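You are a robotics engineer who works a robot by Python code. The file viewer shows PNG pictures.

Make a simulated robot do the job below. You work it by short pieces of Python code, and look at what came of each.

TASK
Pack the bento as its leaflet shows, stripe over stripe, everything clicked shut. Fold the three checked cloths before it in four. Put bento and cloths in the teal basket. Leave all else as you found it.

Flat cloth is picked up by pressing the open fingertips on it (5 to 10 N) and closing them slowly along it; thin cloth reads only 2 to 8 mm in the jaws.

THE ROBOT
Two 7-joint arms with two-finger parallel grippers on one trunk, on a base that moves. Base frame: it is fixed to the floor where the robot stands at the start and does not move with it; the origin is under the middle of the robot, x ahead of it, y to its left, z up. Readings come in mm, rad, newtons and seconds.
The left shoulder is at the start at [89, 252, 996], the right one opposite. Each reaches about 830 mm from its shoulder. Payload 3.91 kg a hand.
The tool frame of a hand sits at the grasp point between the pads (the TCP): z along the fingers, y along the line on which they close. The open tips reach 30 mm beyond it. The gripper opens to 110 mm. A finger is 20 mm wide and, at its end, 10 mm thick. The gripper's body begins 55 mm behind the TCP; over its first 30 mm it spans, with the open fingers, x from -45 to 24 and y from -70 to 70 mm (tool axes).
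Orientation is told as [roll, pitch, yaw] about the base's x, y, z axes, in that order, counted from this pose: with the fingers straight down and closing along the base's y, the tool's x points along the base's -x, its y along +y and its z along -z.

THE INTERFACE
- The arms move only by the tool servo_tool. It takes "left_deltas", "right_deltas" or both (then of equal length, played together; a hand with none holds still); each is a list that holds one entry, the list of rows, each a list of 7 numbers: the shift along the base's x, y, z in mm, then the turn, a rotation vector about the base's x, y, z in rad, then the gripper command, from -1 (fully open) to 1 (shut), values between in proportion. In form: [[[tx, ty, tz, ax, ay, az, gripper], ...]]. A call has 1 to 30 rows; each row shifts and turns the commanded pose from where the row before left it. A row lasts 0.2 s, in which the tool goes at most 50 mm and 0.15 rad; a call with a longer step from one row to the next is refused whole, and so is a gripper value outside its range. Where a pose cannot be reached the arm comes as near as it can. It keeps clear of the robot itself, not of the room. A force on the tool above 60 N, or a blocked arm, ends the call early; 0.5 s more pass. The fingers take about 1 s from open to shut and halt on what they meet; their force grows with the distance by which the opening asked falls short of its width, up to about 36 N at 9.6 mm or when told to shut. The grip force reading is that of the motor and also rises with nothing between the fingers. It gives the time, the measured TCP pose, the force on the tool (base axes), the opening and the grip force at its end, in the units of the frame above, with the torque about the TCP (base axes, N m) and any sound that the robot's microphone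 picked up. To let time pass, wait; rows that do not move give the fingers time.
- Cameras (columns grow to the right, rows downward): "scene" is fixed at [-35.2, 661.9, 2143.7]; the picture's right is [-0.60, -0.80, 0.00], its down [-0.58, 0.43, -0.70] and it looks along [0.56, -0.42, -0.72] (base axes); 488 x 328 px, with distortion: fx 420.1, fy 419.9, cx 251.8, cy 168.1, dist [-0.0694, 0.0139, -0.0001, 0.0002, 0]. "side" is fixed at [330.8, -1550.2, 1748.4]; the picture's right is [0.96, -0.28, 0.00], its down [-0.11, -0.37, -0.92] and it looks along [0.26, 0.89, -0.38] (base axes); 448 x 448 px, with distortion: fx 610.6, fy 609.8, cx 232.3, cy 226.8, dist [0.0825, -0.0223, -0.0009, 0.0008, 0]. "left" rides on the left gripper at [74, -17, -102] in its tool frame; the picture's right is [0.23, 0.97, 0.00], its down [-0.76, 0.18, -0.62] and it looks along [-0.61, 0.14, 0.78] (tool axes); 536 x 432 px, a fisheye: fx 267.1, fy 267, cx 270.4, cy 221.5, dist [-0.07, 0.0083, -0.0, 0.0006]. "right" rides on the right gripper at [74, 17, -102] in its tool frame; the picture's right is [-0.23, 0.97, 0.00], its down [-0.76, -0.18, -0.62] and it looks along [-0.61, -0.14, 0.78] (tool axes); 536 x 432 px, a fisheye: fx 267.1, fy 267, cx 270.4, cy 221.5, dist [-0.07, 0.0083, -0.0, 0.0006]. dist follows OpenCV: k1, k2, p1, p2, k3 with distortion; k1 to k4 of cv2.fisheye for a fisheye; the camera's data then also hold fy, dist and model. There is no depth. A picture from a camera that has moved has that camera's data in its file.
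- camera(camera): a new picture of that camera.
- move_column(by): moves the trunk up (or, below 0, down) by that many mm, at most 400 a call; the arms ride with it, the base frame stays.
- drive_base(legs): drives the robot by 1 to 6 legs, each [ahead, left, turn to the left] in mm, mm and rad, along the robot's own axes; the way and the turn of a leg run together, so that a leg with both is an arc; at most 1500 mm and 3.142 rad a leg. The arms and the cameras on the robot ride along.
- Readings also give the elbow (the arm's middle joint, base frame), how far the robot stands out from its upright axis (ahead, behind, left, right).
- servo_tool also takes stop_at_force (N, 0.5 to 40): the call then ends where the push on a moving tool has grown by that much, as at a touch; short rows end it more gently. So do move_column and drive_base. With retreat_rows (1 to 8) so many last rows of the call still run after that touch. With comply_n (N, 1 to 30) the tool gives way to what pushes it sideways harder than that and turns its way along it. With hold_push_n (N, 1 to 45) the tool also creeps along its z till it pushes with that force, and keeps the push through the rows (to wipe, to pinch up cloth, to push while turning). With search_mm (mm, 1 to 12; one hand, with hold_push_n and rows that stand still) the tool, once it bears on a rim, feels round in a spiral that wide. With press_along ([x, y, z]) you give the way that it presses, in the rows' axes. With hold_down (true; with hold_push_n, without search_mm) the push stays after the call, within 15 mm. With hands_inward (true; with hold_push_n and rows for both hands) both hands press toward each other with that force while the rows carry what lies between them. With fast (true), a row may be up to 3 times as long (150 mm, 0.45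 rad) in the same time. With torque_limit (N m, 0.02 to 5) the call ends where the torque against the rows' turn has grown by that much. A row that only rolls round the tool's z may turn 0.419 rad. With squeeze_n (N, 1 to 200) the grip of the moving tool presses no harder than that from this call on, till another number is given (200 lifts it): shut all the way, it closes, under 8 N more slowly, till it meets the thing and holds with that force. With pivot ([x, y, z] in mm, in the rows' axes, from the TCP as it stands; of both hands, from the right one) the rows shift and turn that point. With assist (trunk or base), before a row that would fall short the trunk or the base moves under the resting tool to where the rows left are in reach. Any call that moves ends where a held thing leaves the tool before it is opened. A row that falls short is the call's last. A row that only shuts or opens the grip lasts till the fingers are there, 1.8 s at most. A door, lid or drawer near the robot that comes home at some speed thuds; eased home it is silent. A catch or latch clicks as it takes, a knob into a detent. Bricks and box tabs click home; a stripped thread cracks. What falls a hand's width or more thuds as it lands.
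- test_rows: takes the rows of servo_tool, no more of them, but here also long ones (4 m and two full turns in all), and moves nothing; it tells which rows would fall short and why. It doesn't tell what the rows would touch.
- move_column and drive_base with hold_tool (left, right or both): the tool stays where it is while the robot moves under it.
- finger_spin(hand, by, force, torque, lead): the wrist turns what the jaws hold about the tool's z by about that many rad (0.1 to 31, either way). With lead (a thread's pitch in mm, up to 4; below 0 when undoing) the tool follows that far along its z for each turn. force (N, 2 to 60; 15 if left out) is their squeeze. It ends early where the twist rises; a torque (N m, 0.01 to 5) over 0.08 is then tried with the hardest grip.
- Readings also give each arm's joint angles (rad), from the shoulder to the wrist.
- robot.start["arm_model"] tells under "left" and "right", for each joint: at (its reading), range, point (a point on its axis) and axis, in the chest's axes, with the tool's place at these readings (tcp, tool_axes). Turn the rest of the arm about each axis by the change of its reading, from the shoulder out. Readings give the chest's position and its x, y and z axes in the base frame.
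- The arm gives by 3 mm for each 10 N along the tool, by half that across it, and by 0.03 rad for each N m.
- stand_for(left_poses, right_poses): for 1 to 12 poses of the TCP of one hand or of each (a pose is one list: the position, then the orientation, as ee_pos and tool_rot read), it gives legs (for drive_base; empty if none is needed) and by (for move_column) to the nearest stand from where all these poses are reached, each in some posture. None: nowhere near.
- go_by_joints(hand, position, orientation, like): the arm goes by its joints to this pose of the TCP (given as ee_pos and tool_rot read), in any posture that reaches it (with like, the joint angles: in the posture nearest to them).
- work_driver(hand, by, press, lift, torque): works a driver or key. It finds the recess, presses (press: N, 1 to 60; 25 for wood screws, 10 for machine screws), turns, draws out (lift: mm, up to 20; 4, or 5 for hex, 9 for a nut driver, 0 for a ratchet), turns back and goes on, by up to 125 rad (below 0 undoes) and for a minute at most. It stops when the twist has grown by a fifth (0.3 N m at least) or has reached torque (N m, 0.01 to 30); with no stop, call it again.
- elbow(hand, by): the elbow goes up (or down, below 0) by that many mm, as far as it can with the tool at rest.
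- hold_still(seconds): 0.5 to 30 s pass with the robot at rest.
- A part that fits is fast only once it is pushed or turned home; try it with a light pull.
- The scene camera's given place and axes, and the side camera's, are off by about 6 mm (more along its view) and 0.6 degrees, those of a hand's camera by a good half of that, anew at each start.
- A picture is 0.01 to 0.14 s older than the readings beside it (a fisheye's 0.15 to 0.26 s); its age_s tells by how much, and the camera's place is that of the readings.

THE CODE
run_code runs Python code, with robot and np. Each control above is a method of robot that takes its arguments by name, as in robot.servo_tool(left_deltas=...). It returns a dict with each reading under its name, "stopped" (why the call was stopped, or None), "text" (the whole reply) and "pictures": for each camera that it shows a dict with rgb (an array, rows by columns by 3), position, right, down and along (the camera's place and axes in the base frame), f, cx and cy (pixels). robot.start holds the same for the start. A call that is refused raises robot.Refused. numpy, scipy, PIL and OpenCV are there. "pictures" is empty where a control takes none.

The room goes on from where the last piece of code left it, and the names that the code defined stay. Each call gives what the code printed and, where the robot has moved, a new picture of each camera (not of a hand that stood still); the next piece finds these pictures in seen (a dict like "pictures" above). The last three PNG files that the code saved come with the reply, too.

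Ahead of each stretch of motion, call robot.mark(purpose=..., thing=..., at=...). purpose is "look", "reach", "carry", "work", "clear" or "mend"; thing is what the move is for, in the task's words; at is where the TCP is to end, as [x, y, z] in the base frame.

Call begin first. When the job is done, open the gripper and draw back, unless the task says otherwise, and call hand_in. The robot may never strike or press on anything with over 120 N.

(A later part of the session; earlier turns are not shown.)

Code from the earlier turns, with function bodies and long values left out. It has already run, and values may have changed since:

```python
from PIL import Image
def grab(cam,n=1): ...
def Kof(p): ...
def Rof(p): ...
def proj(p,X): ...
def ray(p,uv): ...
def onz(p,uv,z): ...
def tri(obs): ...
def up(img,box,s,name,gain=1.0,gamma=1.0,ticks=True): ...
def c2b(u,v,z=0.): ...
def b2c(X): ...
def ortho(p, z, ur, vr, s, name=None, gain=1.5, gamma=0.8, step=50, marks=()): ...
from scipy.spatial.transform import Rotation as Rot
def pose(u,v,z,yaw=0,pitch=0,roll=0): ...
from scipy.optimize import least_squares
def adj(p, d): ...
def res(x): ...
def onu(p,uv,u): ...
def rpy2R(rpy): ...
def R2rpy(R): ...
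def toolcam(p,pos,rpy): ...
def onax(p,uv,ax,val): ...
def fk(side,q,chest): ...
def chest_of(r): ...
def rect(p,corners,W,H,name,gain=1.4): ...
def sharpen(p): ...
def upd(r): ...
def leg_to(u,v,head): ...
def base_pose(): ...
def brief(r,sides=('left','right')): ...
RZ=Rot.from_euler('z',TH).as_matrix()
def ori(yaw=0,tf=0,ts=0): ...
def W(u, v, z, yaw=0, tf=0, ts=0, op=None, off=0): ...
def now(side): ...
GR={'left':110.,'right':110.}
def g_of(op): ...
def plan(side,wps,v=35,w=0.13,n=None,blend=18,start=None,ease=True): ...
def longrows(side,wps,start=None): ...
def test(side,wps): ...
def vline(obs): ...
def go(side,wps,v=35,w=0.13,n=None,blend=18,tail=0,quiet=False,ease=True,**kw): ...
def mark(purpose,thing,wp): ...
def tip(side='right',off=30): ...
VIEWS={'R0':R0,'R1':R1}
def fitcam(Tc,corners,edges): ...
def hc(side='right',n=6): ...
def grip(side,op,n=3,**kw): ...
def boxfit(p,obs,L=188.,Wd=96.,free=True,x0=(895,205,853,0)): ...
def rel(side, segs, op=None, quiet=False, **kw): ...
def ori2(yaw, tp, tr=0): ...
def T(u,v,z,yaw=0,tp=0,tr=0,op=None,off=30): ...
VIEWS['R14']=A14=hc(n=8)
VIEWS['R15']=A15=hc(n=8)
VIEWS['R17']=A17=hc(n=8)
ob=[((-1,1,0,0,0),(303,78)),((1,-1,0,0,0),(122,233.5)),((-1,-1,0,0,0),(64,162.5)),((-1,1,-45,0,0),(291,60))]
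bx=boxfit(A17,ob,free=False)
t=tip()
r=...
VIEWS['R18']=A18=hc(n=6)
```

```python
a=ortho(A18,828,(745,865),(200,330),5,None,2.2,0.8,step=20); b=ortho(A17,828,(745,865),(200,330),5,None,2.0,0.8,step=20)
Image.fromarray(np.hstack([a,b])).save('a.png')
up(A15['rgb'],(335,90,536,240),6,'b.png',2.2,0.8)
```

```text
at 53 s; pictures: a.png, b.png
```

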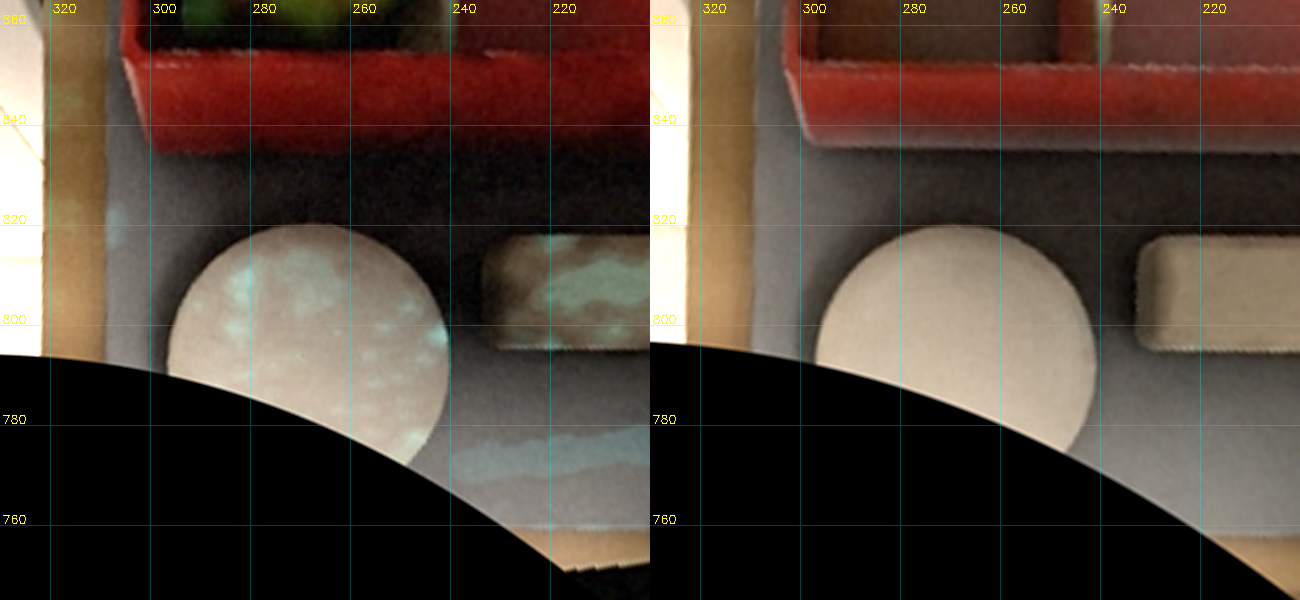

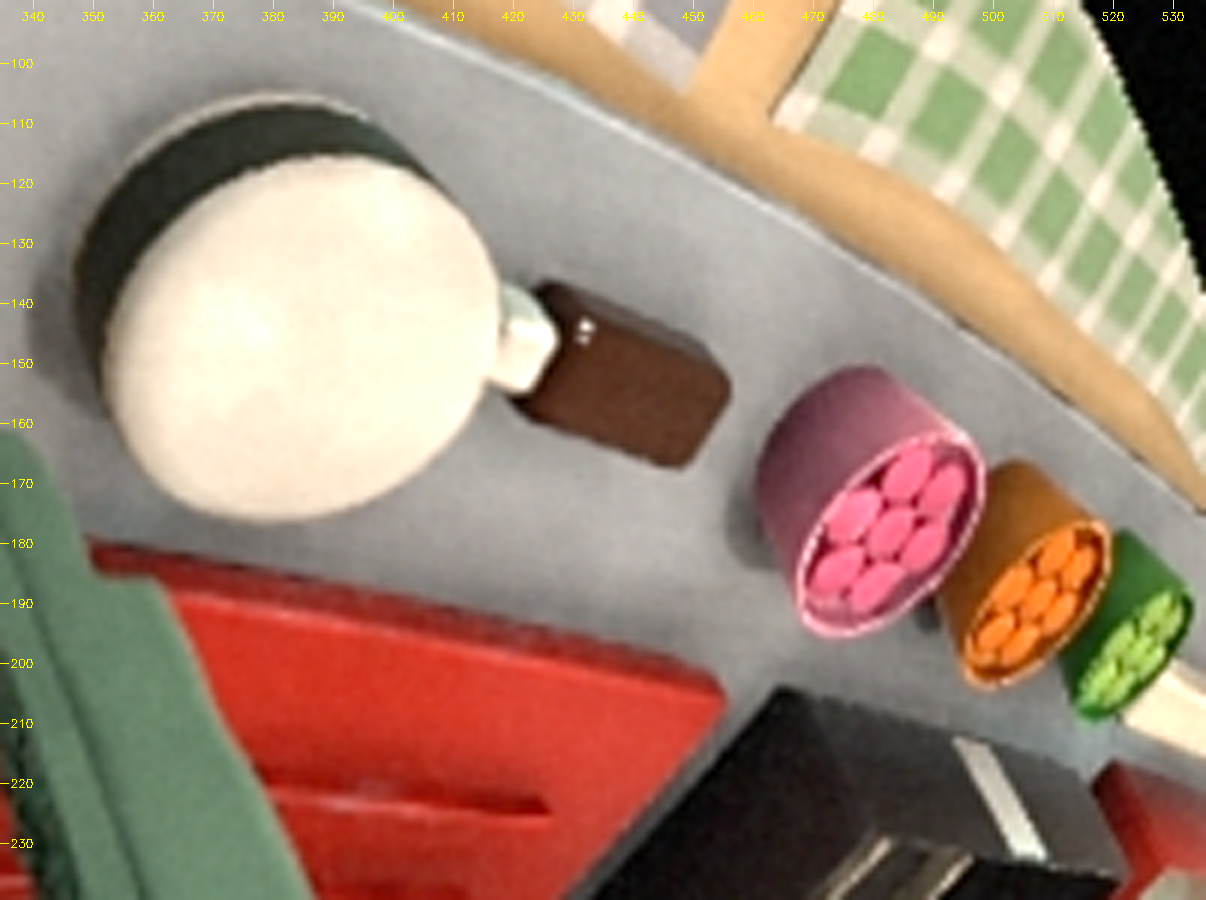

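```python
mark('reach','rice round',T(792,268.5,819.5,-20,12))
wps=[T(880,272,866,-1,12,op=60),T(797,267.5,858,-20,12,op=70),T(793,268.2,846,-20,12,op=70)]
r=go('right',wps,v=30,blend=10)
print(tip())
VIEWS['R19']=A19=hc(n=6)
ortho(A19,828,(740,865),(200,330),6,'a.png',2.0,0.8,step=20);
```

```text
t 54.8 stopped: None
  right uvz [787.  269.4 875.1] rpy_c [ -0.1 -12.3 -20.3] F_uvz [-0.3 -0.4  1.2] T [0.05, -0.02, 0.01] open 68.6 gf 0.0 q [2.23, 0.0, -1.4, 1.23, 1.32, -1.77, 1.67] elb [ 653.7   -5.7 1009.1]
  | right joints allow a turn about the tool's z of: [1.396, -4.538] | stops so far: 1
[792.9 267.1 845.8]
at 55 s; pictures: scene, right, side, a.png
```

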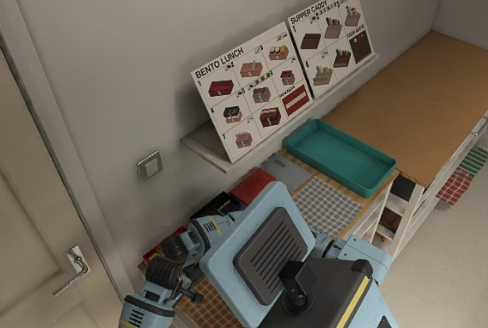

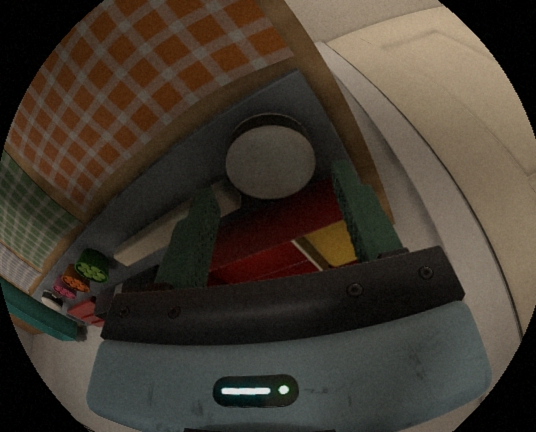

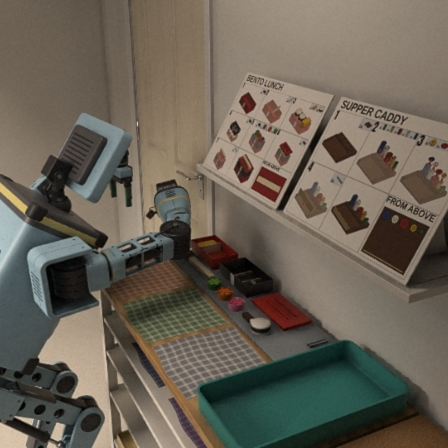

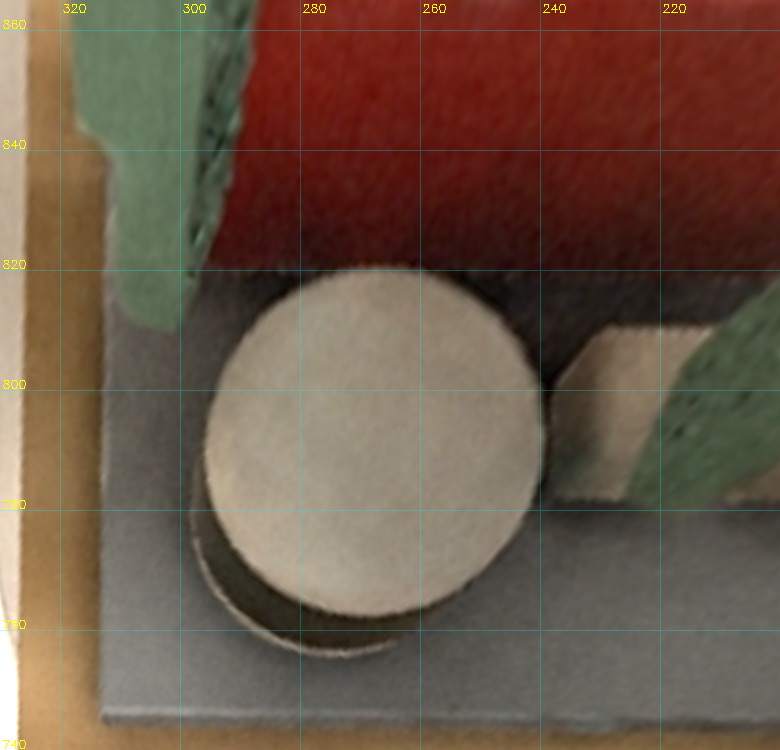

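```python
r=go('right',[T(792,267.8,819,-20,12,op=68)],v=12)
print(tip())
r=grip('right',0,n=1,squeeze_n=12)
G_rice=tip(); print(G_rice)
if 50<r['right_opening']<62:
    mark('carry','rice round',T(891,210,823,90,12))
    wps=[T(790,267.8,850,-18,12),T(795,258,876,5,12),T(850,222,878,65,12),T(891,210,873,89.5,12)]
    print(test('right',wps))
    r=go('right',wps,v=30,blend=12)
    print(tip())
VIEWS['R20']=A20=hc(n=8)
up(A20['rgb'],(100,20,440,280),4,'a.png',2.2,0.8)
```

```text
t 56.0 stopped: None
  right uvz [786.  270.4 848.7] rpy_c [  0.2 -11.9 -19.9] F_uvz [-0.5 -0.5  1.2] T [0.07, -0.05, 0.02] open 68.6 gf 0.1 q [2.2, 0.01, -1.44, 1.25, 1.31, -1.72, 1.68] elb [655.  -9. 997.]
  | right joints allow a turn about the tool's z of: [1.396, -4.538] | stops so far: 1
[791.9 268.4 819.3]
t 57.7 stopped: None
  right uvz [786.  270.4 848.5] rpy_c [  0.3 -11.9 -19.9] F_uvz [-0.3 -0.1  1. ] T [0.01, -0.04, 0.01] open 53.3 gf 9.9 q [2.19, 0.01, -1.44, 1.25, 1.31, -1.72, 1.68] elb [655.  -9. 997.]
  | right joints allow a turn about the tool's z of: [1.396, -4.538] | stops so far: 1
[791.9 268.4 819.1]
every row is in reach
t 61.5 stopped: None
  right uvz [890.6 204.2 901.8] rpy_c [ -0.1 -11.9  89.6] F_uvz [ 1.5  1.2 -5.2] T [-0.02, 0.26, 0.07] open 53.0 gf 9.8 q [2.26, 0.06, -1.29, 0.74, 1.54, -1.65, -0.75] elb [ 657.4  -26.7 1022.1]
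  | right joints allow a turn about the tool's z of: [3.665, -2.094] | stops so far: 1
[890.7 210.4 872.4]
at 62 s; pictures: scene, right, side, a.png
```

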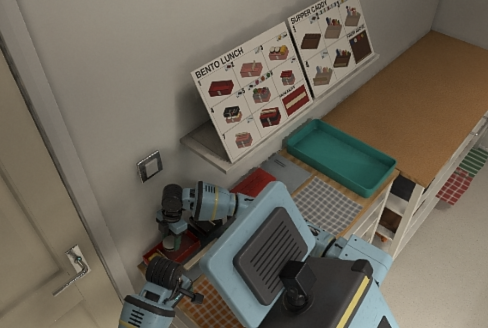

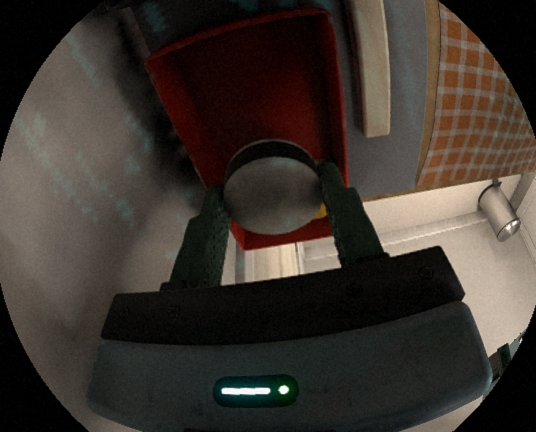

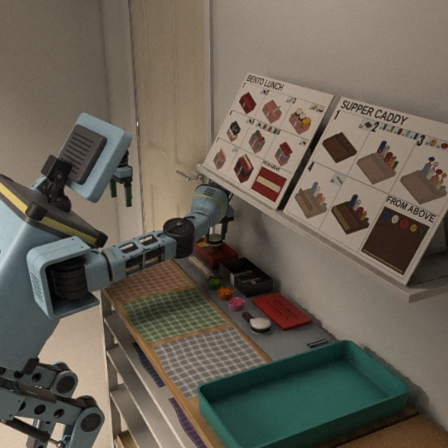

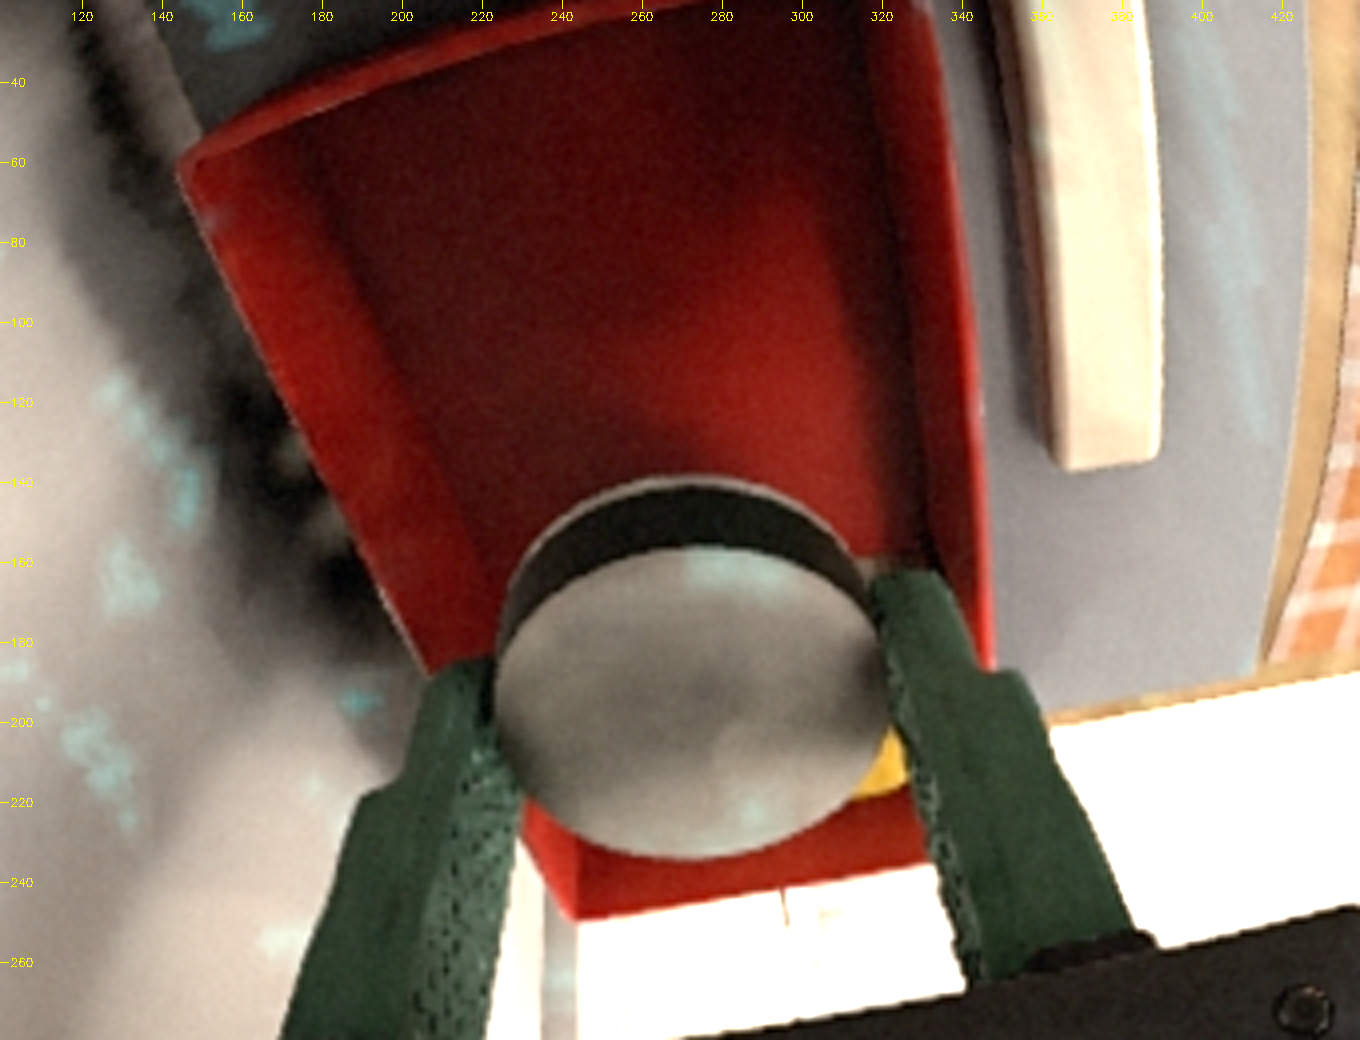

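```python
up(A20['rgb'],(280,0,380,100),8,'a.png',2.6,0.8)
print(b2c(onz(A20,[(143.5,61.5),(243.3,250),(328.5,11),(345,123),(347.5,180),(330,235.5),(175,128)],849.7)))
t=tip(); print('rice',b2c(onz(A20,[(270,138.5)],t[2]-13)),b2c(onz(A20,[(272,234),(223.5,196),(321,185)],t[2]+9)))
```

```text
[[938.  120.4 849.7]
 [936.7 299.6 849.7]
 [841.4 120.7 849.7]
 [841.  190.5 849.7]
 [841.5 237.6 849.7]
 [858.  300.3 849.7]
 [938.2 167.6 849.7]]
rice [[885.7 185.9 859.4]] [[898.4 241.6 881.4]
 [916.  201.  881.4]
 [863.8 207.  881.4]]
at 62 s; pictures: a.png
```

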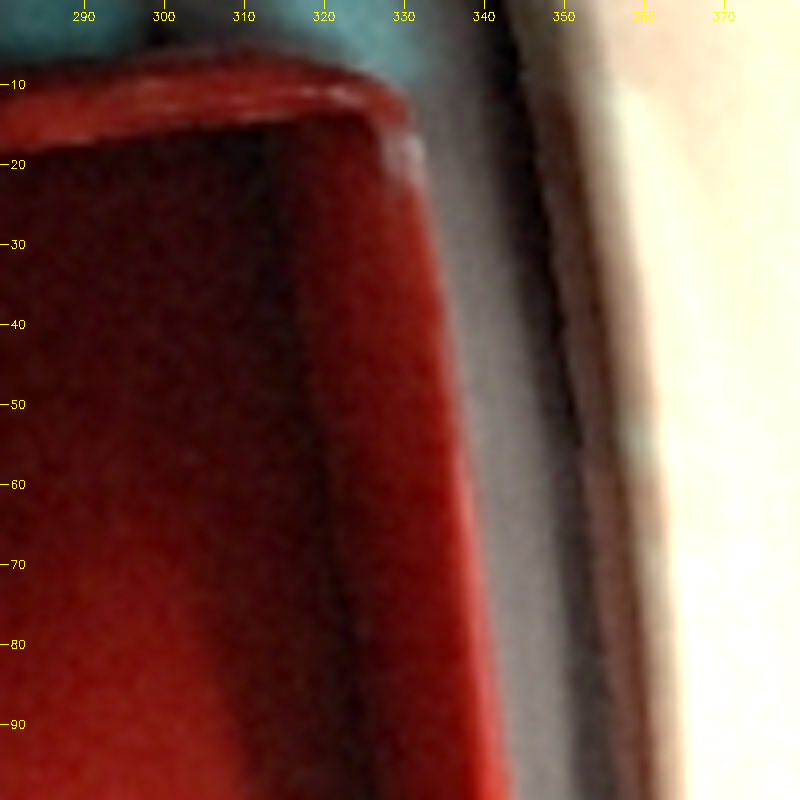

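```python
def edgefit(p,pts=(),edges=(),dims=(96.6,188.,45.),x0=(892,206,850,0),tilt=0.02,dimsig=0.3,show=True):
    # pts: ((a,b,dz),uv) with a,b in -1..1 ; edges: ((a0,b0,dz0),(a1,b1,dz1),uv)
    def M(x,loc):
        loc=np.array(loc,float).reshape(-1,3)*np.array([x[6]/2,x[7]/2,1])
        return (Rot.from_euler('xyz',[x[4],x[5],x[3]]).apply(loc)+x[:3])@RZ.T
    def rs(x):
        r=[]
        for l,uv in pts: r+=list((proj(p,M(x,l))[0]-uv)/0.7)
        for a,b,uv in edges:
            A,B=M(x,[a,b]); o=np.array(p['position']); n=np.cross(A-o,B-o); n/=np.linalg.norm(n); r.append(n@ray(p,uv)[0]*p['f']/0.6)
        return np.r_[r,(x[6]-dims[0])/dimsig,(x[7]-dims[1])/dimsig,x[4:6]/tilt,(x[:3]-np.array(x0[:3]))/30]
    s=least_squares(rs,np.r_[x0,0,0,dims[:2]],x_scale=[1,1,1,.01,.01,.01,1,1])
    if show: print('box',s.x[:3],'yaw,rx,ry',np.degrees(s.x[3:6]).round(2).tolist(),s.x[6:],'res',s.fun[:-7])
    return s.x,(lambda loc:M(s.x,loc))
bx,M=edgefit(A20,[((1,-1,0),(143.3,61.8)),((1,1,0),(243.3,250)),((-1,-1,0),(330,10.5))],
 [((-1,-1,0),(-1,1,0),(345.5,123)),((-1,-1,0),(-1,1,0),(348,180)),((-1,1,0),(1,1,0),(330,235.5)),((1,-1,0),(1,1,0),(175,129)),((1,-1,0),(1,1,0),(205,186)),((-1,-1,-45),(1,-1,-45),(300,7.5))],tilt=0.03)
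print('divider top line',b2c(M([(-1,36.8/94,-6.5),(1,36.8/94,-6.5)])), 'floor',b2c(M([(0,0,-40)])))
```

```text
box [889.7 214.3 848.1] yaw,rx,ry [-0.33, -1.87, -0.27] [ 97.1 187.8] res [-0.9  0.1  0.8  1.6  0.9  1.1 -1.5 -1.7  1.2  1.   1.9 -2.1]
divider top line [[841.4 251.1 840.2]
 [938.5 250.5 840.6]] floor [[889.9 213.  808.1]]
at 62 s; pictures: none, as the robot has not moved
```

```python
r=go('right',[T(890,211,842,89.6,12)],v=12,ease=False)
r=rel('right',[(0,0,-12,3),(0,0,-12,5)],stop_at_force=3)
z=tip()[2]
if z<828:
    GR['right']=53
    r=grip('right',62,n=2)
VIEWS['R21']=A21=hc(n=6)
up(A21['rgb'],(100,20,440,300),4,'a.png',2.2,0.8)
```

```text
t 62.5 stopped: None
  right uvz [891.1 203.6 871.7] rpy_c [ -0.2 -11.9  89.4] F_uvz [ 2.   1.1 -5.6] T [-0.01, 0.32, 0.08] open 53.0 gf 9.2 q [2.2, 0.08, -1.3, 0.78, 1.52, -1.61, -0.74] elb [ 659.5  -33.4 1003.9]
  | right joints allow a turn about the tool's z of: [3.665, -2.269] | stops so far: 1
t 64.6 stopped: stopped in row 8 (right hand): the force on the tool changed by as much as was asked; the commanded pose now lies on the row's line, as far along as the tool got
  right uvz [890.8 204.3 851.6] rpy_c [ -0.2 -11.9  89.4] F_uvz [-0.2 -0.3  0.3] T [0.04, 0.03, -0.01] open 53.3 gf 9.8 q [2.17, 0.09, -1.3, 0.8, 1.5, -1.58, -0.74] elb [658.9 -35.3 992. ]
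  | right joints allow a turn about the tool's z of: [3.665, -2.269] | stops so far: 1 | stopped in row 8 (right hand): the force on the tool changed by as much as was asked; the commanded pose now lies on the row's line, as far along as the tool got
  tip [891.  210.5 822.2]
t 65.6 stopped: None
  right uvz [890.6 204.4 851.7] rpy_c [ -0.1 -11.9  89.4] F_uvz [-0.6  0.   0.3] T [0.01, -0.0, -0.01] open 62.1 gf 0.0 q [2.17, 0.09, -1.3, 0.8, 1.5, -1.58, -0.74] elb [658.9 -35.3 992. ]
  | right joints allow a turn about the tool's z of: [3.665, -2.269] | stops so far: 1
at 66 s; pictures: scene, right, side, a.png
```

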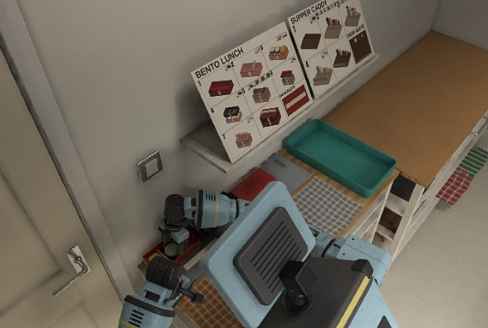

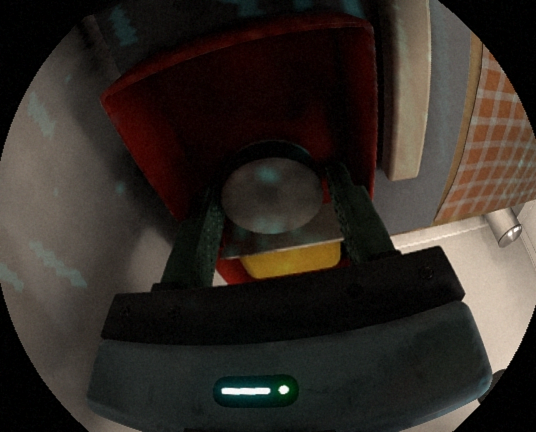

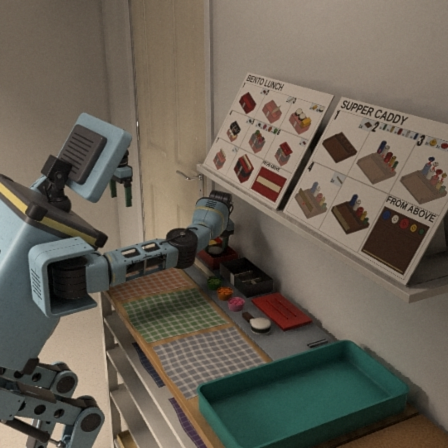

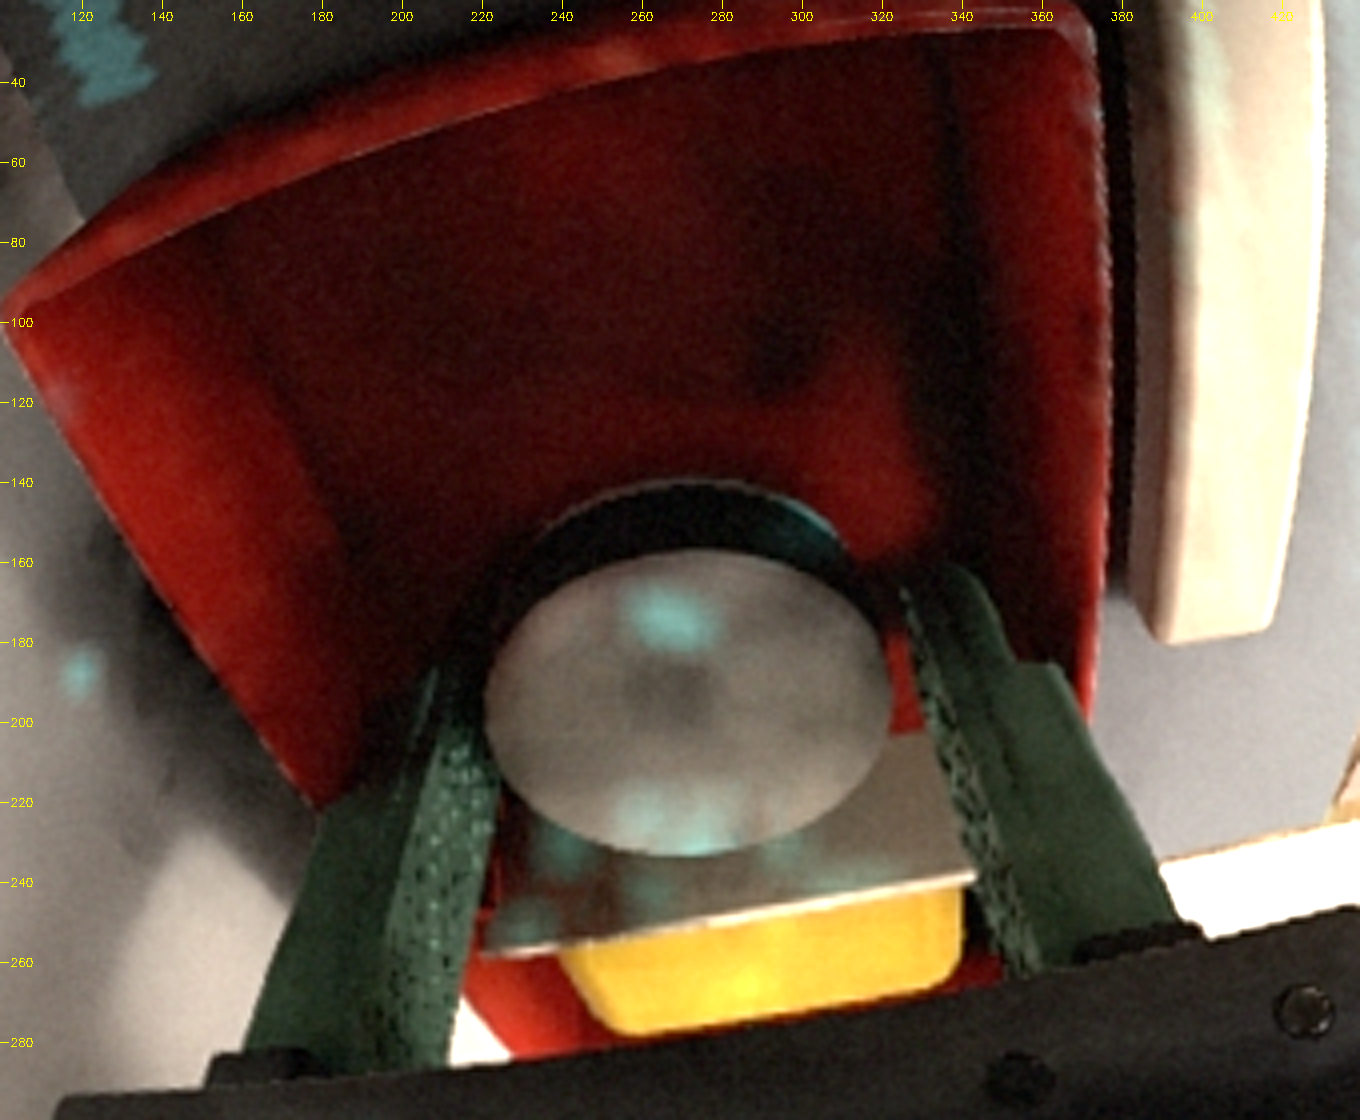

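```python
mark('reach','rice round',T(794,-295,819,90,12))
wps=[T(891,209,868,89.5,12),T(860,170,885,90,12,op=68),T(800,-230,880,90,12,op=70),T(794,-295,862,90,12),T(794,-295,848,90,12)]
print(test('right',wps))
r=go('right',wps,v=42,blend=14)
print(tip())
VIEWS['R22']=A22=hc(n=6)
ortho(A22,828,(740,880),(-370,-190),6,'a.png',2.0,0.8,step=20);
```

```text
every row is in reach
t 69.2 stopped: None
  right uvz [ 794.  -302.2  876.8] rpy_c [ -0.  -12.   90.3] F_uvz [-0.1  0.   0. ] T [0.01, -0.01, 0.0] open 68.1 gf 0.0 q [2.01, 1.25, -1.09, 1.33, 1.65, -1.8, -1.35] elb [ 496.2 -364.6  983.9]
  | right joints allow a turn about the tool's z of: [4.363, -1.571] | stops so far: 1
[ 793.9 -296.   847.5]
at 69 s; pictures: scene, right, side, a.png
```

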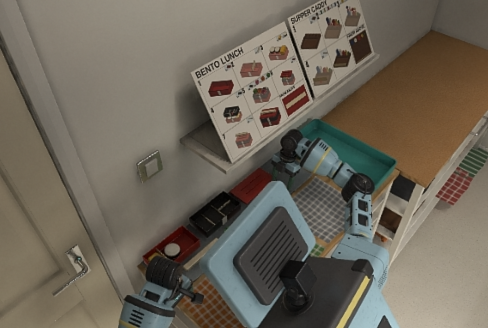

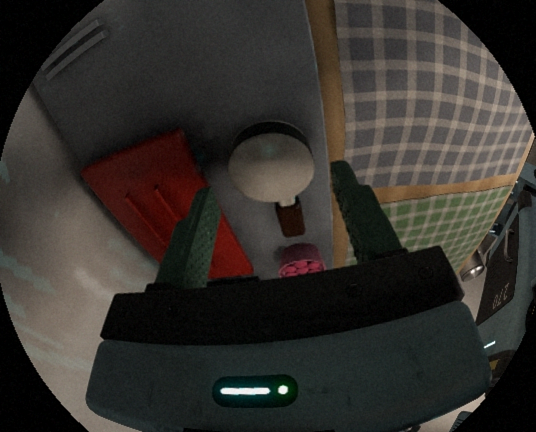

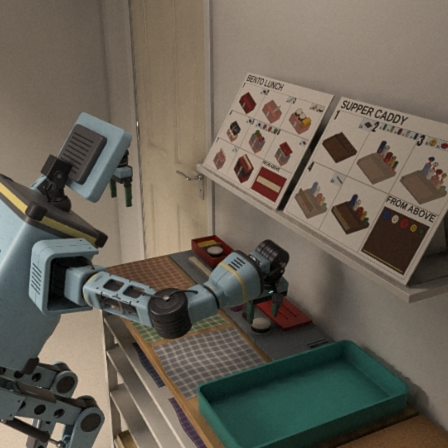

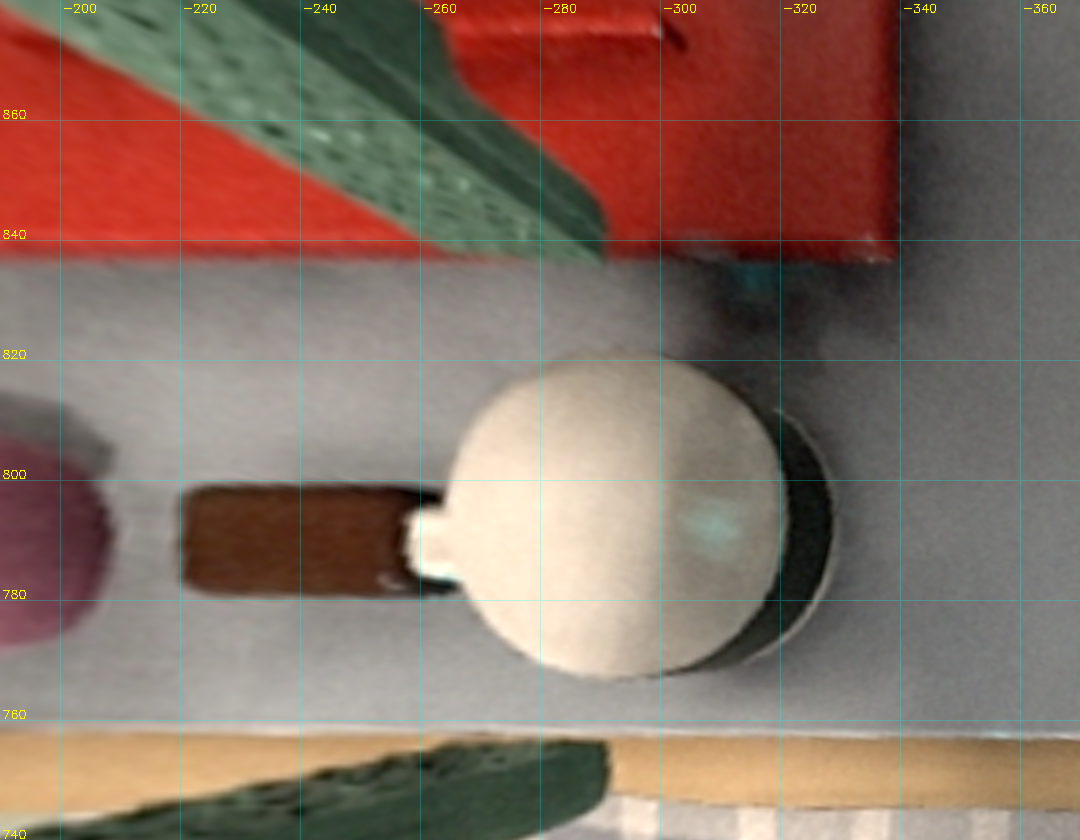

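```python
r=go('right',[T(794,-293.3,819,90,12,op=65)],v=12)
print(tip())
r=grip('right',0,n=1,squeeze_n=12)
print(tip())
if 50<r['right_opening']<62:
    mark('carry','rice round',T(891,152,822,90,12))
    wps=[T(794,-295,860,90,12),T(800,-240,886,90,12),T(860,110,886,90,12),T(890.5,151.5,872,89.5,12)]
    r=go('right',wps,v=42,blend=14)
    print(tip())
VIEWS['R23']=A23=hc(n=8)
up(A23['rgb'],(100,20,440,280),4,'a.png',2.2,0.8)
```

```text
t 70.3 stopped: None
  right uvz [ 794.1 -299.1  848.9] rpy_c [  0.  -11.9  89.8] F_uvz [0.  0.  0.1] T [0.01, -0.0, 0.0] open 65.3 gf 0.1 q [1.94, 1.26, -1.1, 1.36, 1.65, -1.73, -1.34] elb [ 492.5 -365.9  977. ]
  | right joints allow a turn about the tool's z of: [4.363, -1.571] | stops so far: 1
[ 794.1 -293.   819.5]
t 71.8 stopped: None
  right uvz [ 794.2 -299.2  848.9] rpy_c [  0.  -11.9  89.8] F_uvz [ 0.1 -0.   0.1] T [0.0, 0.01, -0.01] open 52.8 gf 10.3 q [1.94, 1.26, -1.1, 1.36, 1.65, -1.73, -1.34] elb [ 492.5 -365.9  977. ]
  | right joints allow a turn about the tool's z of: [4.363, -1.571] | stops so far: 1
[ 794.2 -293.   819.5]
t 75.1 stopped: None
  right uvz [889.7 145.7 901.4] rpy_c [ -0.1 -12.1  89.7] F_uvz [-0.2 -0.4 -0.6] T [0.04, -0.03, -0.01] open 52.8 gf 10.0 q [2.22, 0.25, -1.25, 0.94, 1.54, -1.69, -0.74] elb [ 661.8  -87.9 1010.1]
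  | right joints allow a turn about the tool's z of: [3.665, -2.269] | stops so far: 1
[889.8 152.  872.1]
at 75 s; pictures: scene, right, side, a.png
```

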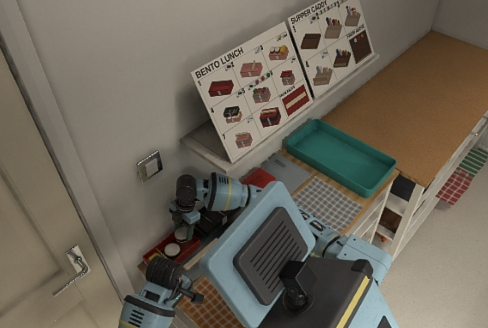

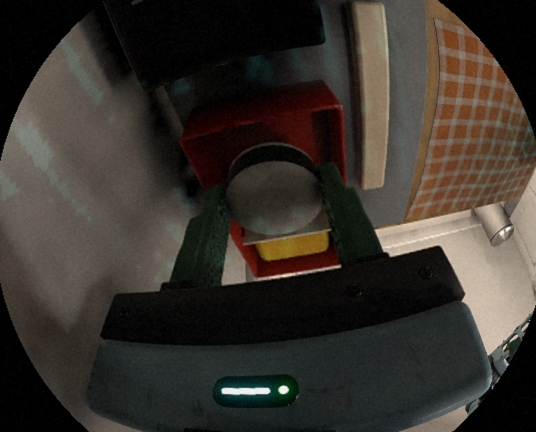

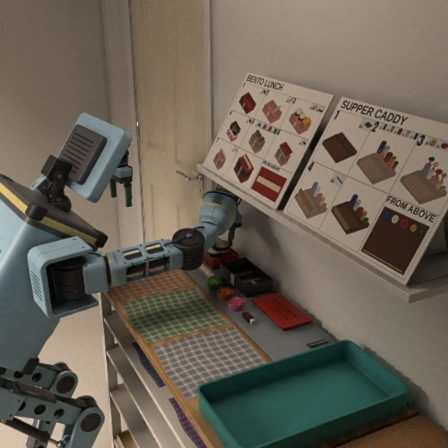

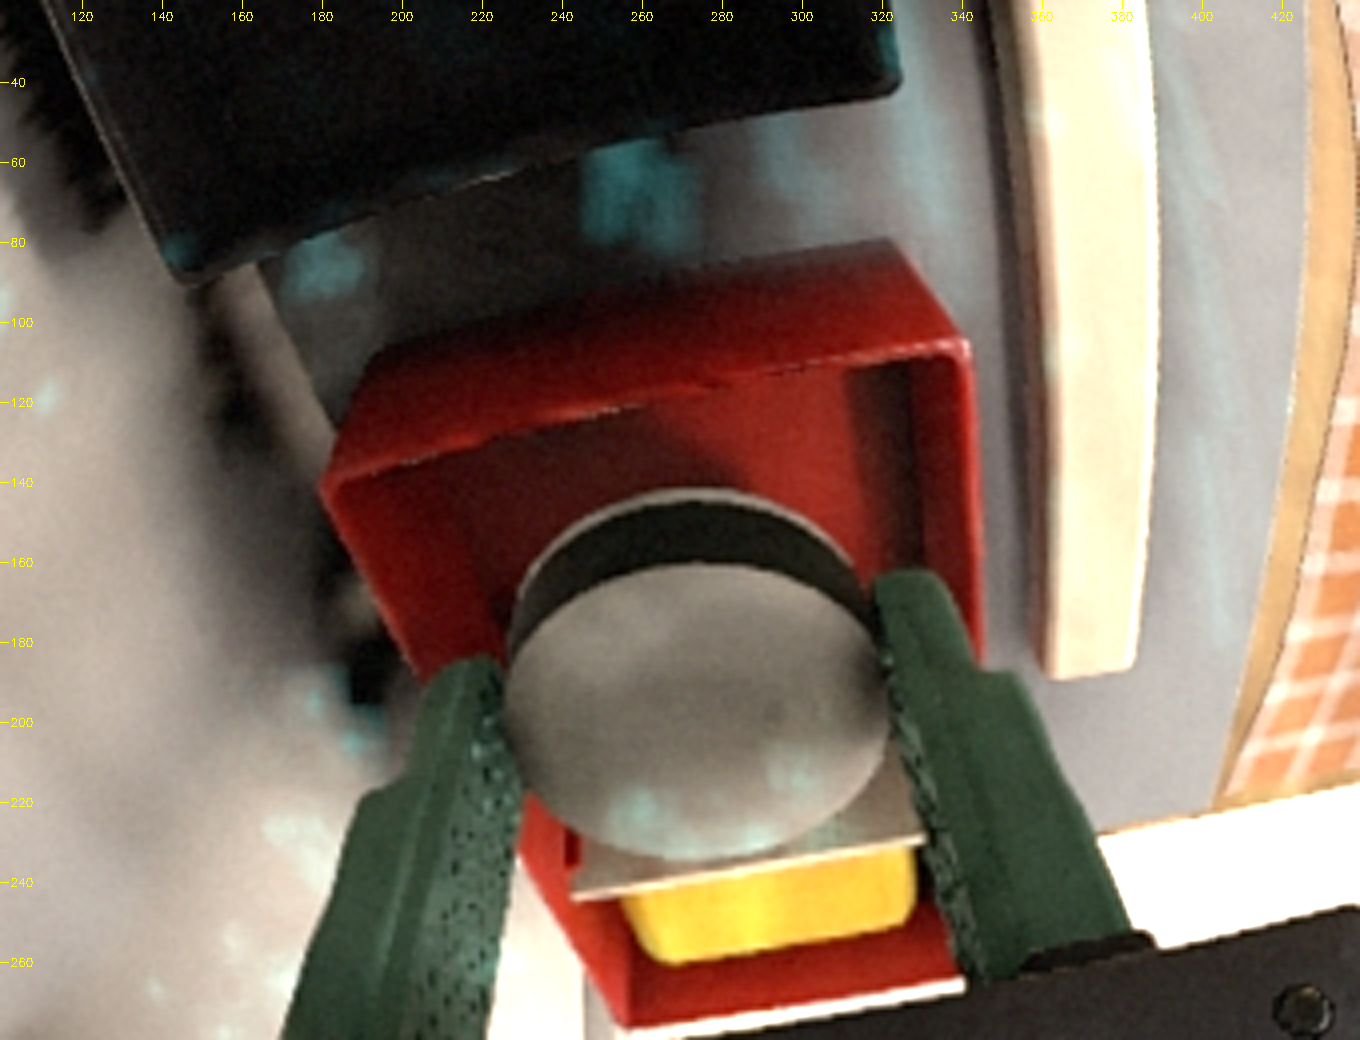

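```python
t=tip(); wall=b2c(onz(A23,[(181,141),(342,104),(260,121),(256,277),(340,265)],849.7)); rc=b2c(onz(A23,[(272,141.5)],t[2]-13)); print(wall,rc)
gap=rc[0,1]-wall[2,1]; print('gap to end wall',gap)
vv=t[1]-float(np.clip(gap-4.5,0,3))
if gap>2:
    r=go('right',[T(890,vv,842,89.6,12)],v=10,ease=False,stop_at_force=5)
    if not r['stopped']:
        r=rel('right',[(0,0,-12,3),(0,0,-12,5)],stop_at_force=3)
        if tip()[2]<826:
            GR['right']=53
            r=grip('right',62,n=2)
VIEWS['R24']=A24=hc(n=6)
up(A24['rgb'],(100,20,440,300),4,'a.png',2.2,0.8)
```

```text
[[937.5 118.6 849.7]
 [841.3 118.1 849.7]
 [888.7 119.8 849.7]
 [938.6 295.  849.7]
 [848.2 298.8 849.7]] [[884.4 129.3 859.1]]
gap to end wall 9.512094222453442
t 76.6 stopped: None
  right uvz [890.2 143.1 871.2] rpy_c [ -0.2 -12.1  89.8] F_uvz [-0.1 -0.1 -0.5] T [-0.0, -0.01, 0.0] open 52.8 gf 10.5 q [2.16, 0.27, -1.25, 0.98, 1.51, -1.65, -0.73] elb [661.3 -94.8 991.9]
  | right joints allow a turn about the tool's z of: [3.665, -2.269] | stops so far: 1
t 78.6 stopped: stopped in row 8 (right hand): the force on the tool changed by as much as was asked; the commanded pose now lies on the row's line, as far along as the tool got
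  right uvz [890.1 142.6 853.2] rpy_c [ -0.3 -12.2  89.8] F_uvz [ 0.1 -0.   0.1] T [-0.01, -0.02, 0.0] open 52.8 gf 10.1 q [2.13, 0.28, -1.26, 1.0, 1.49, -1.62, -0.73] elb [660.8 -97.8 980.8]
  | right joints allow a turn about the tool's z of: [3.665, -2.269] | stops so far: 1 | stopped in row 8 (right hand): the force on the tool changed by as much as was asked; the commanded pose now lies on the row's line, as far along as the tool got
  tip [890.3 148.9 823.9]
t 79.4 stopped: None
  right uvz [890.2 143.1 853.4] rpy_c [  0.1 -11.8  89.3] F_uvz [0.2 0.3 0.2] T [-0.04, 0.02, 0.0] open 61.9 gf 0.0 q [2.13, 0.27, -1.26, 0.99, 1.49, -1.63, -0.73] elb [661.3 -94.9 982. ]
  | right joints allow a turn about the tool's z of: [3.665, -2.269] | stops so far: 1
at 79 s; pictures: scene, right, side, a.png
```

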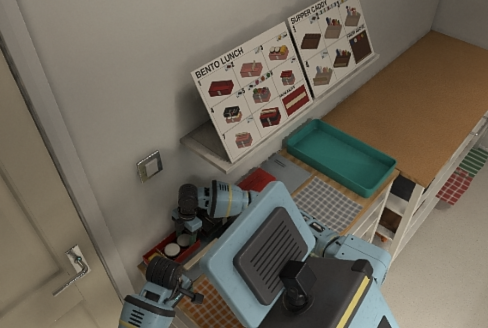

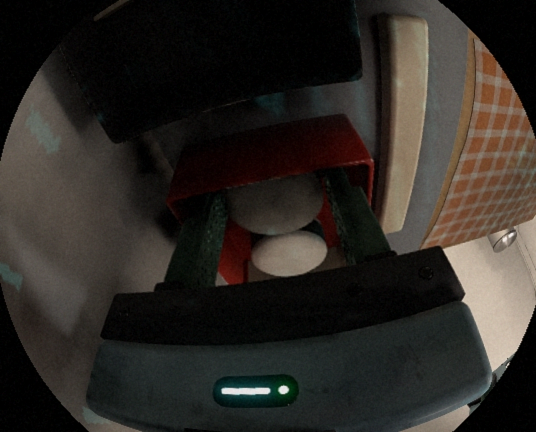

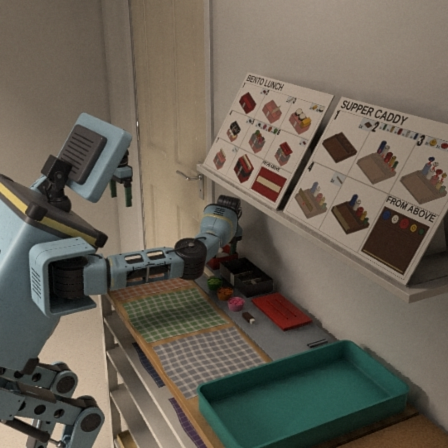

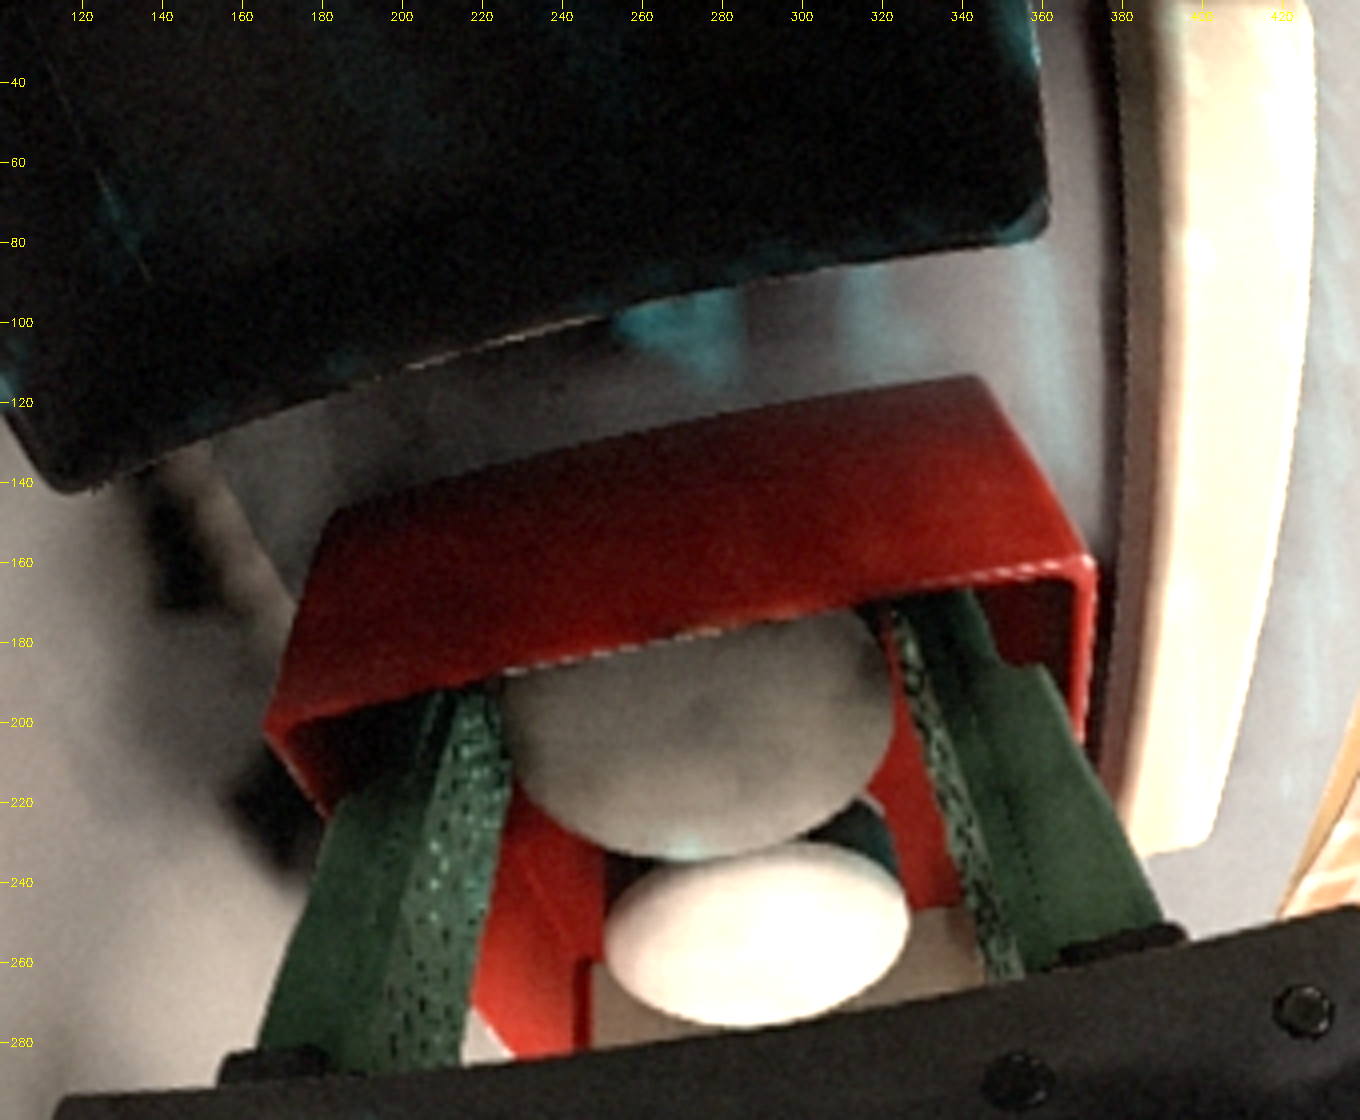

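```python
mark('reach','black tier',T(900,-55,819,90,12))
wps=[T(890,148,866,89.7,12),T(888,120,884,90,12,op=50),T(896,-30,880,90,12,op=22),T(898,-55,866,90,12,op=20)]
print(test('right',wps))
r=go('right',wps,v=36,blend=12)
print(tip())
VIEWS['R25']=A25=hc(n=16)
up(A25['rgb'],(120,40,420,310),4.5,'a.png',3.2,0.6)
```

```text
every row is in reach
t 81.7 stopped: None
  right uvz [897.8 -62.  895.1] rpy_c [  0.  -12.3  90.2] F_uvz [ 0.1  0.1 -0.3] T [0.01, 0.02, -0.02] open 31.7 gf 0.6 q [2.16, 0.67, -1.19, 1.1, 1.57, -1.76, -1.01] elb [ 627.2 -224.   995. ]
  | right joints allow a turn about the tool's z of: [4.014, -1.92] | stops so far: 1
[897.8 -55.6 865.8]
at 82 s; pictures: scene, right, side, a.png
```

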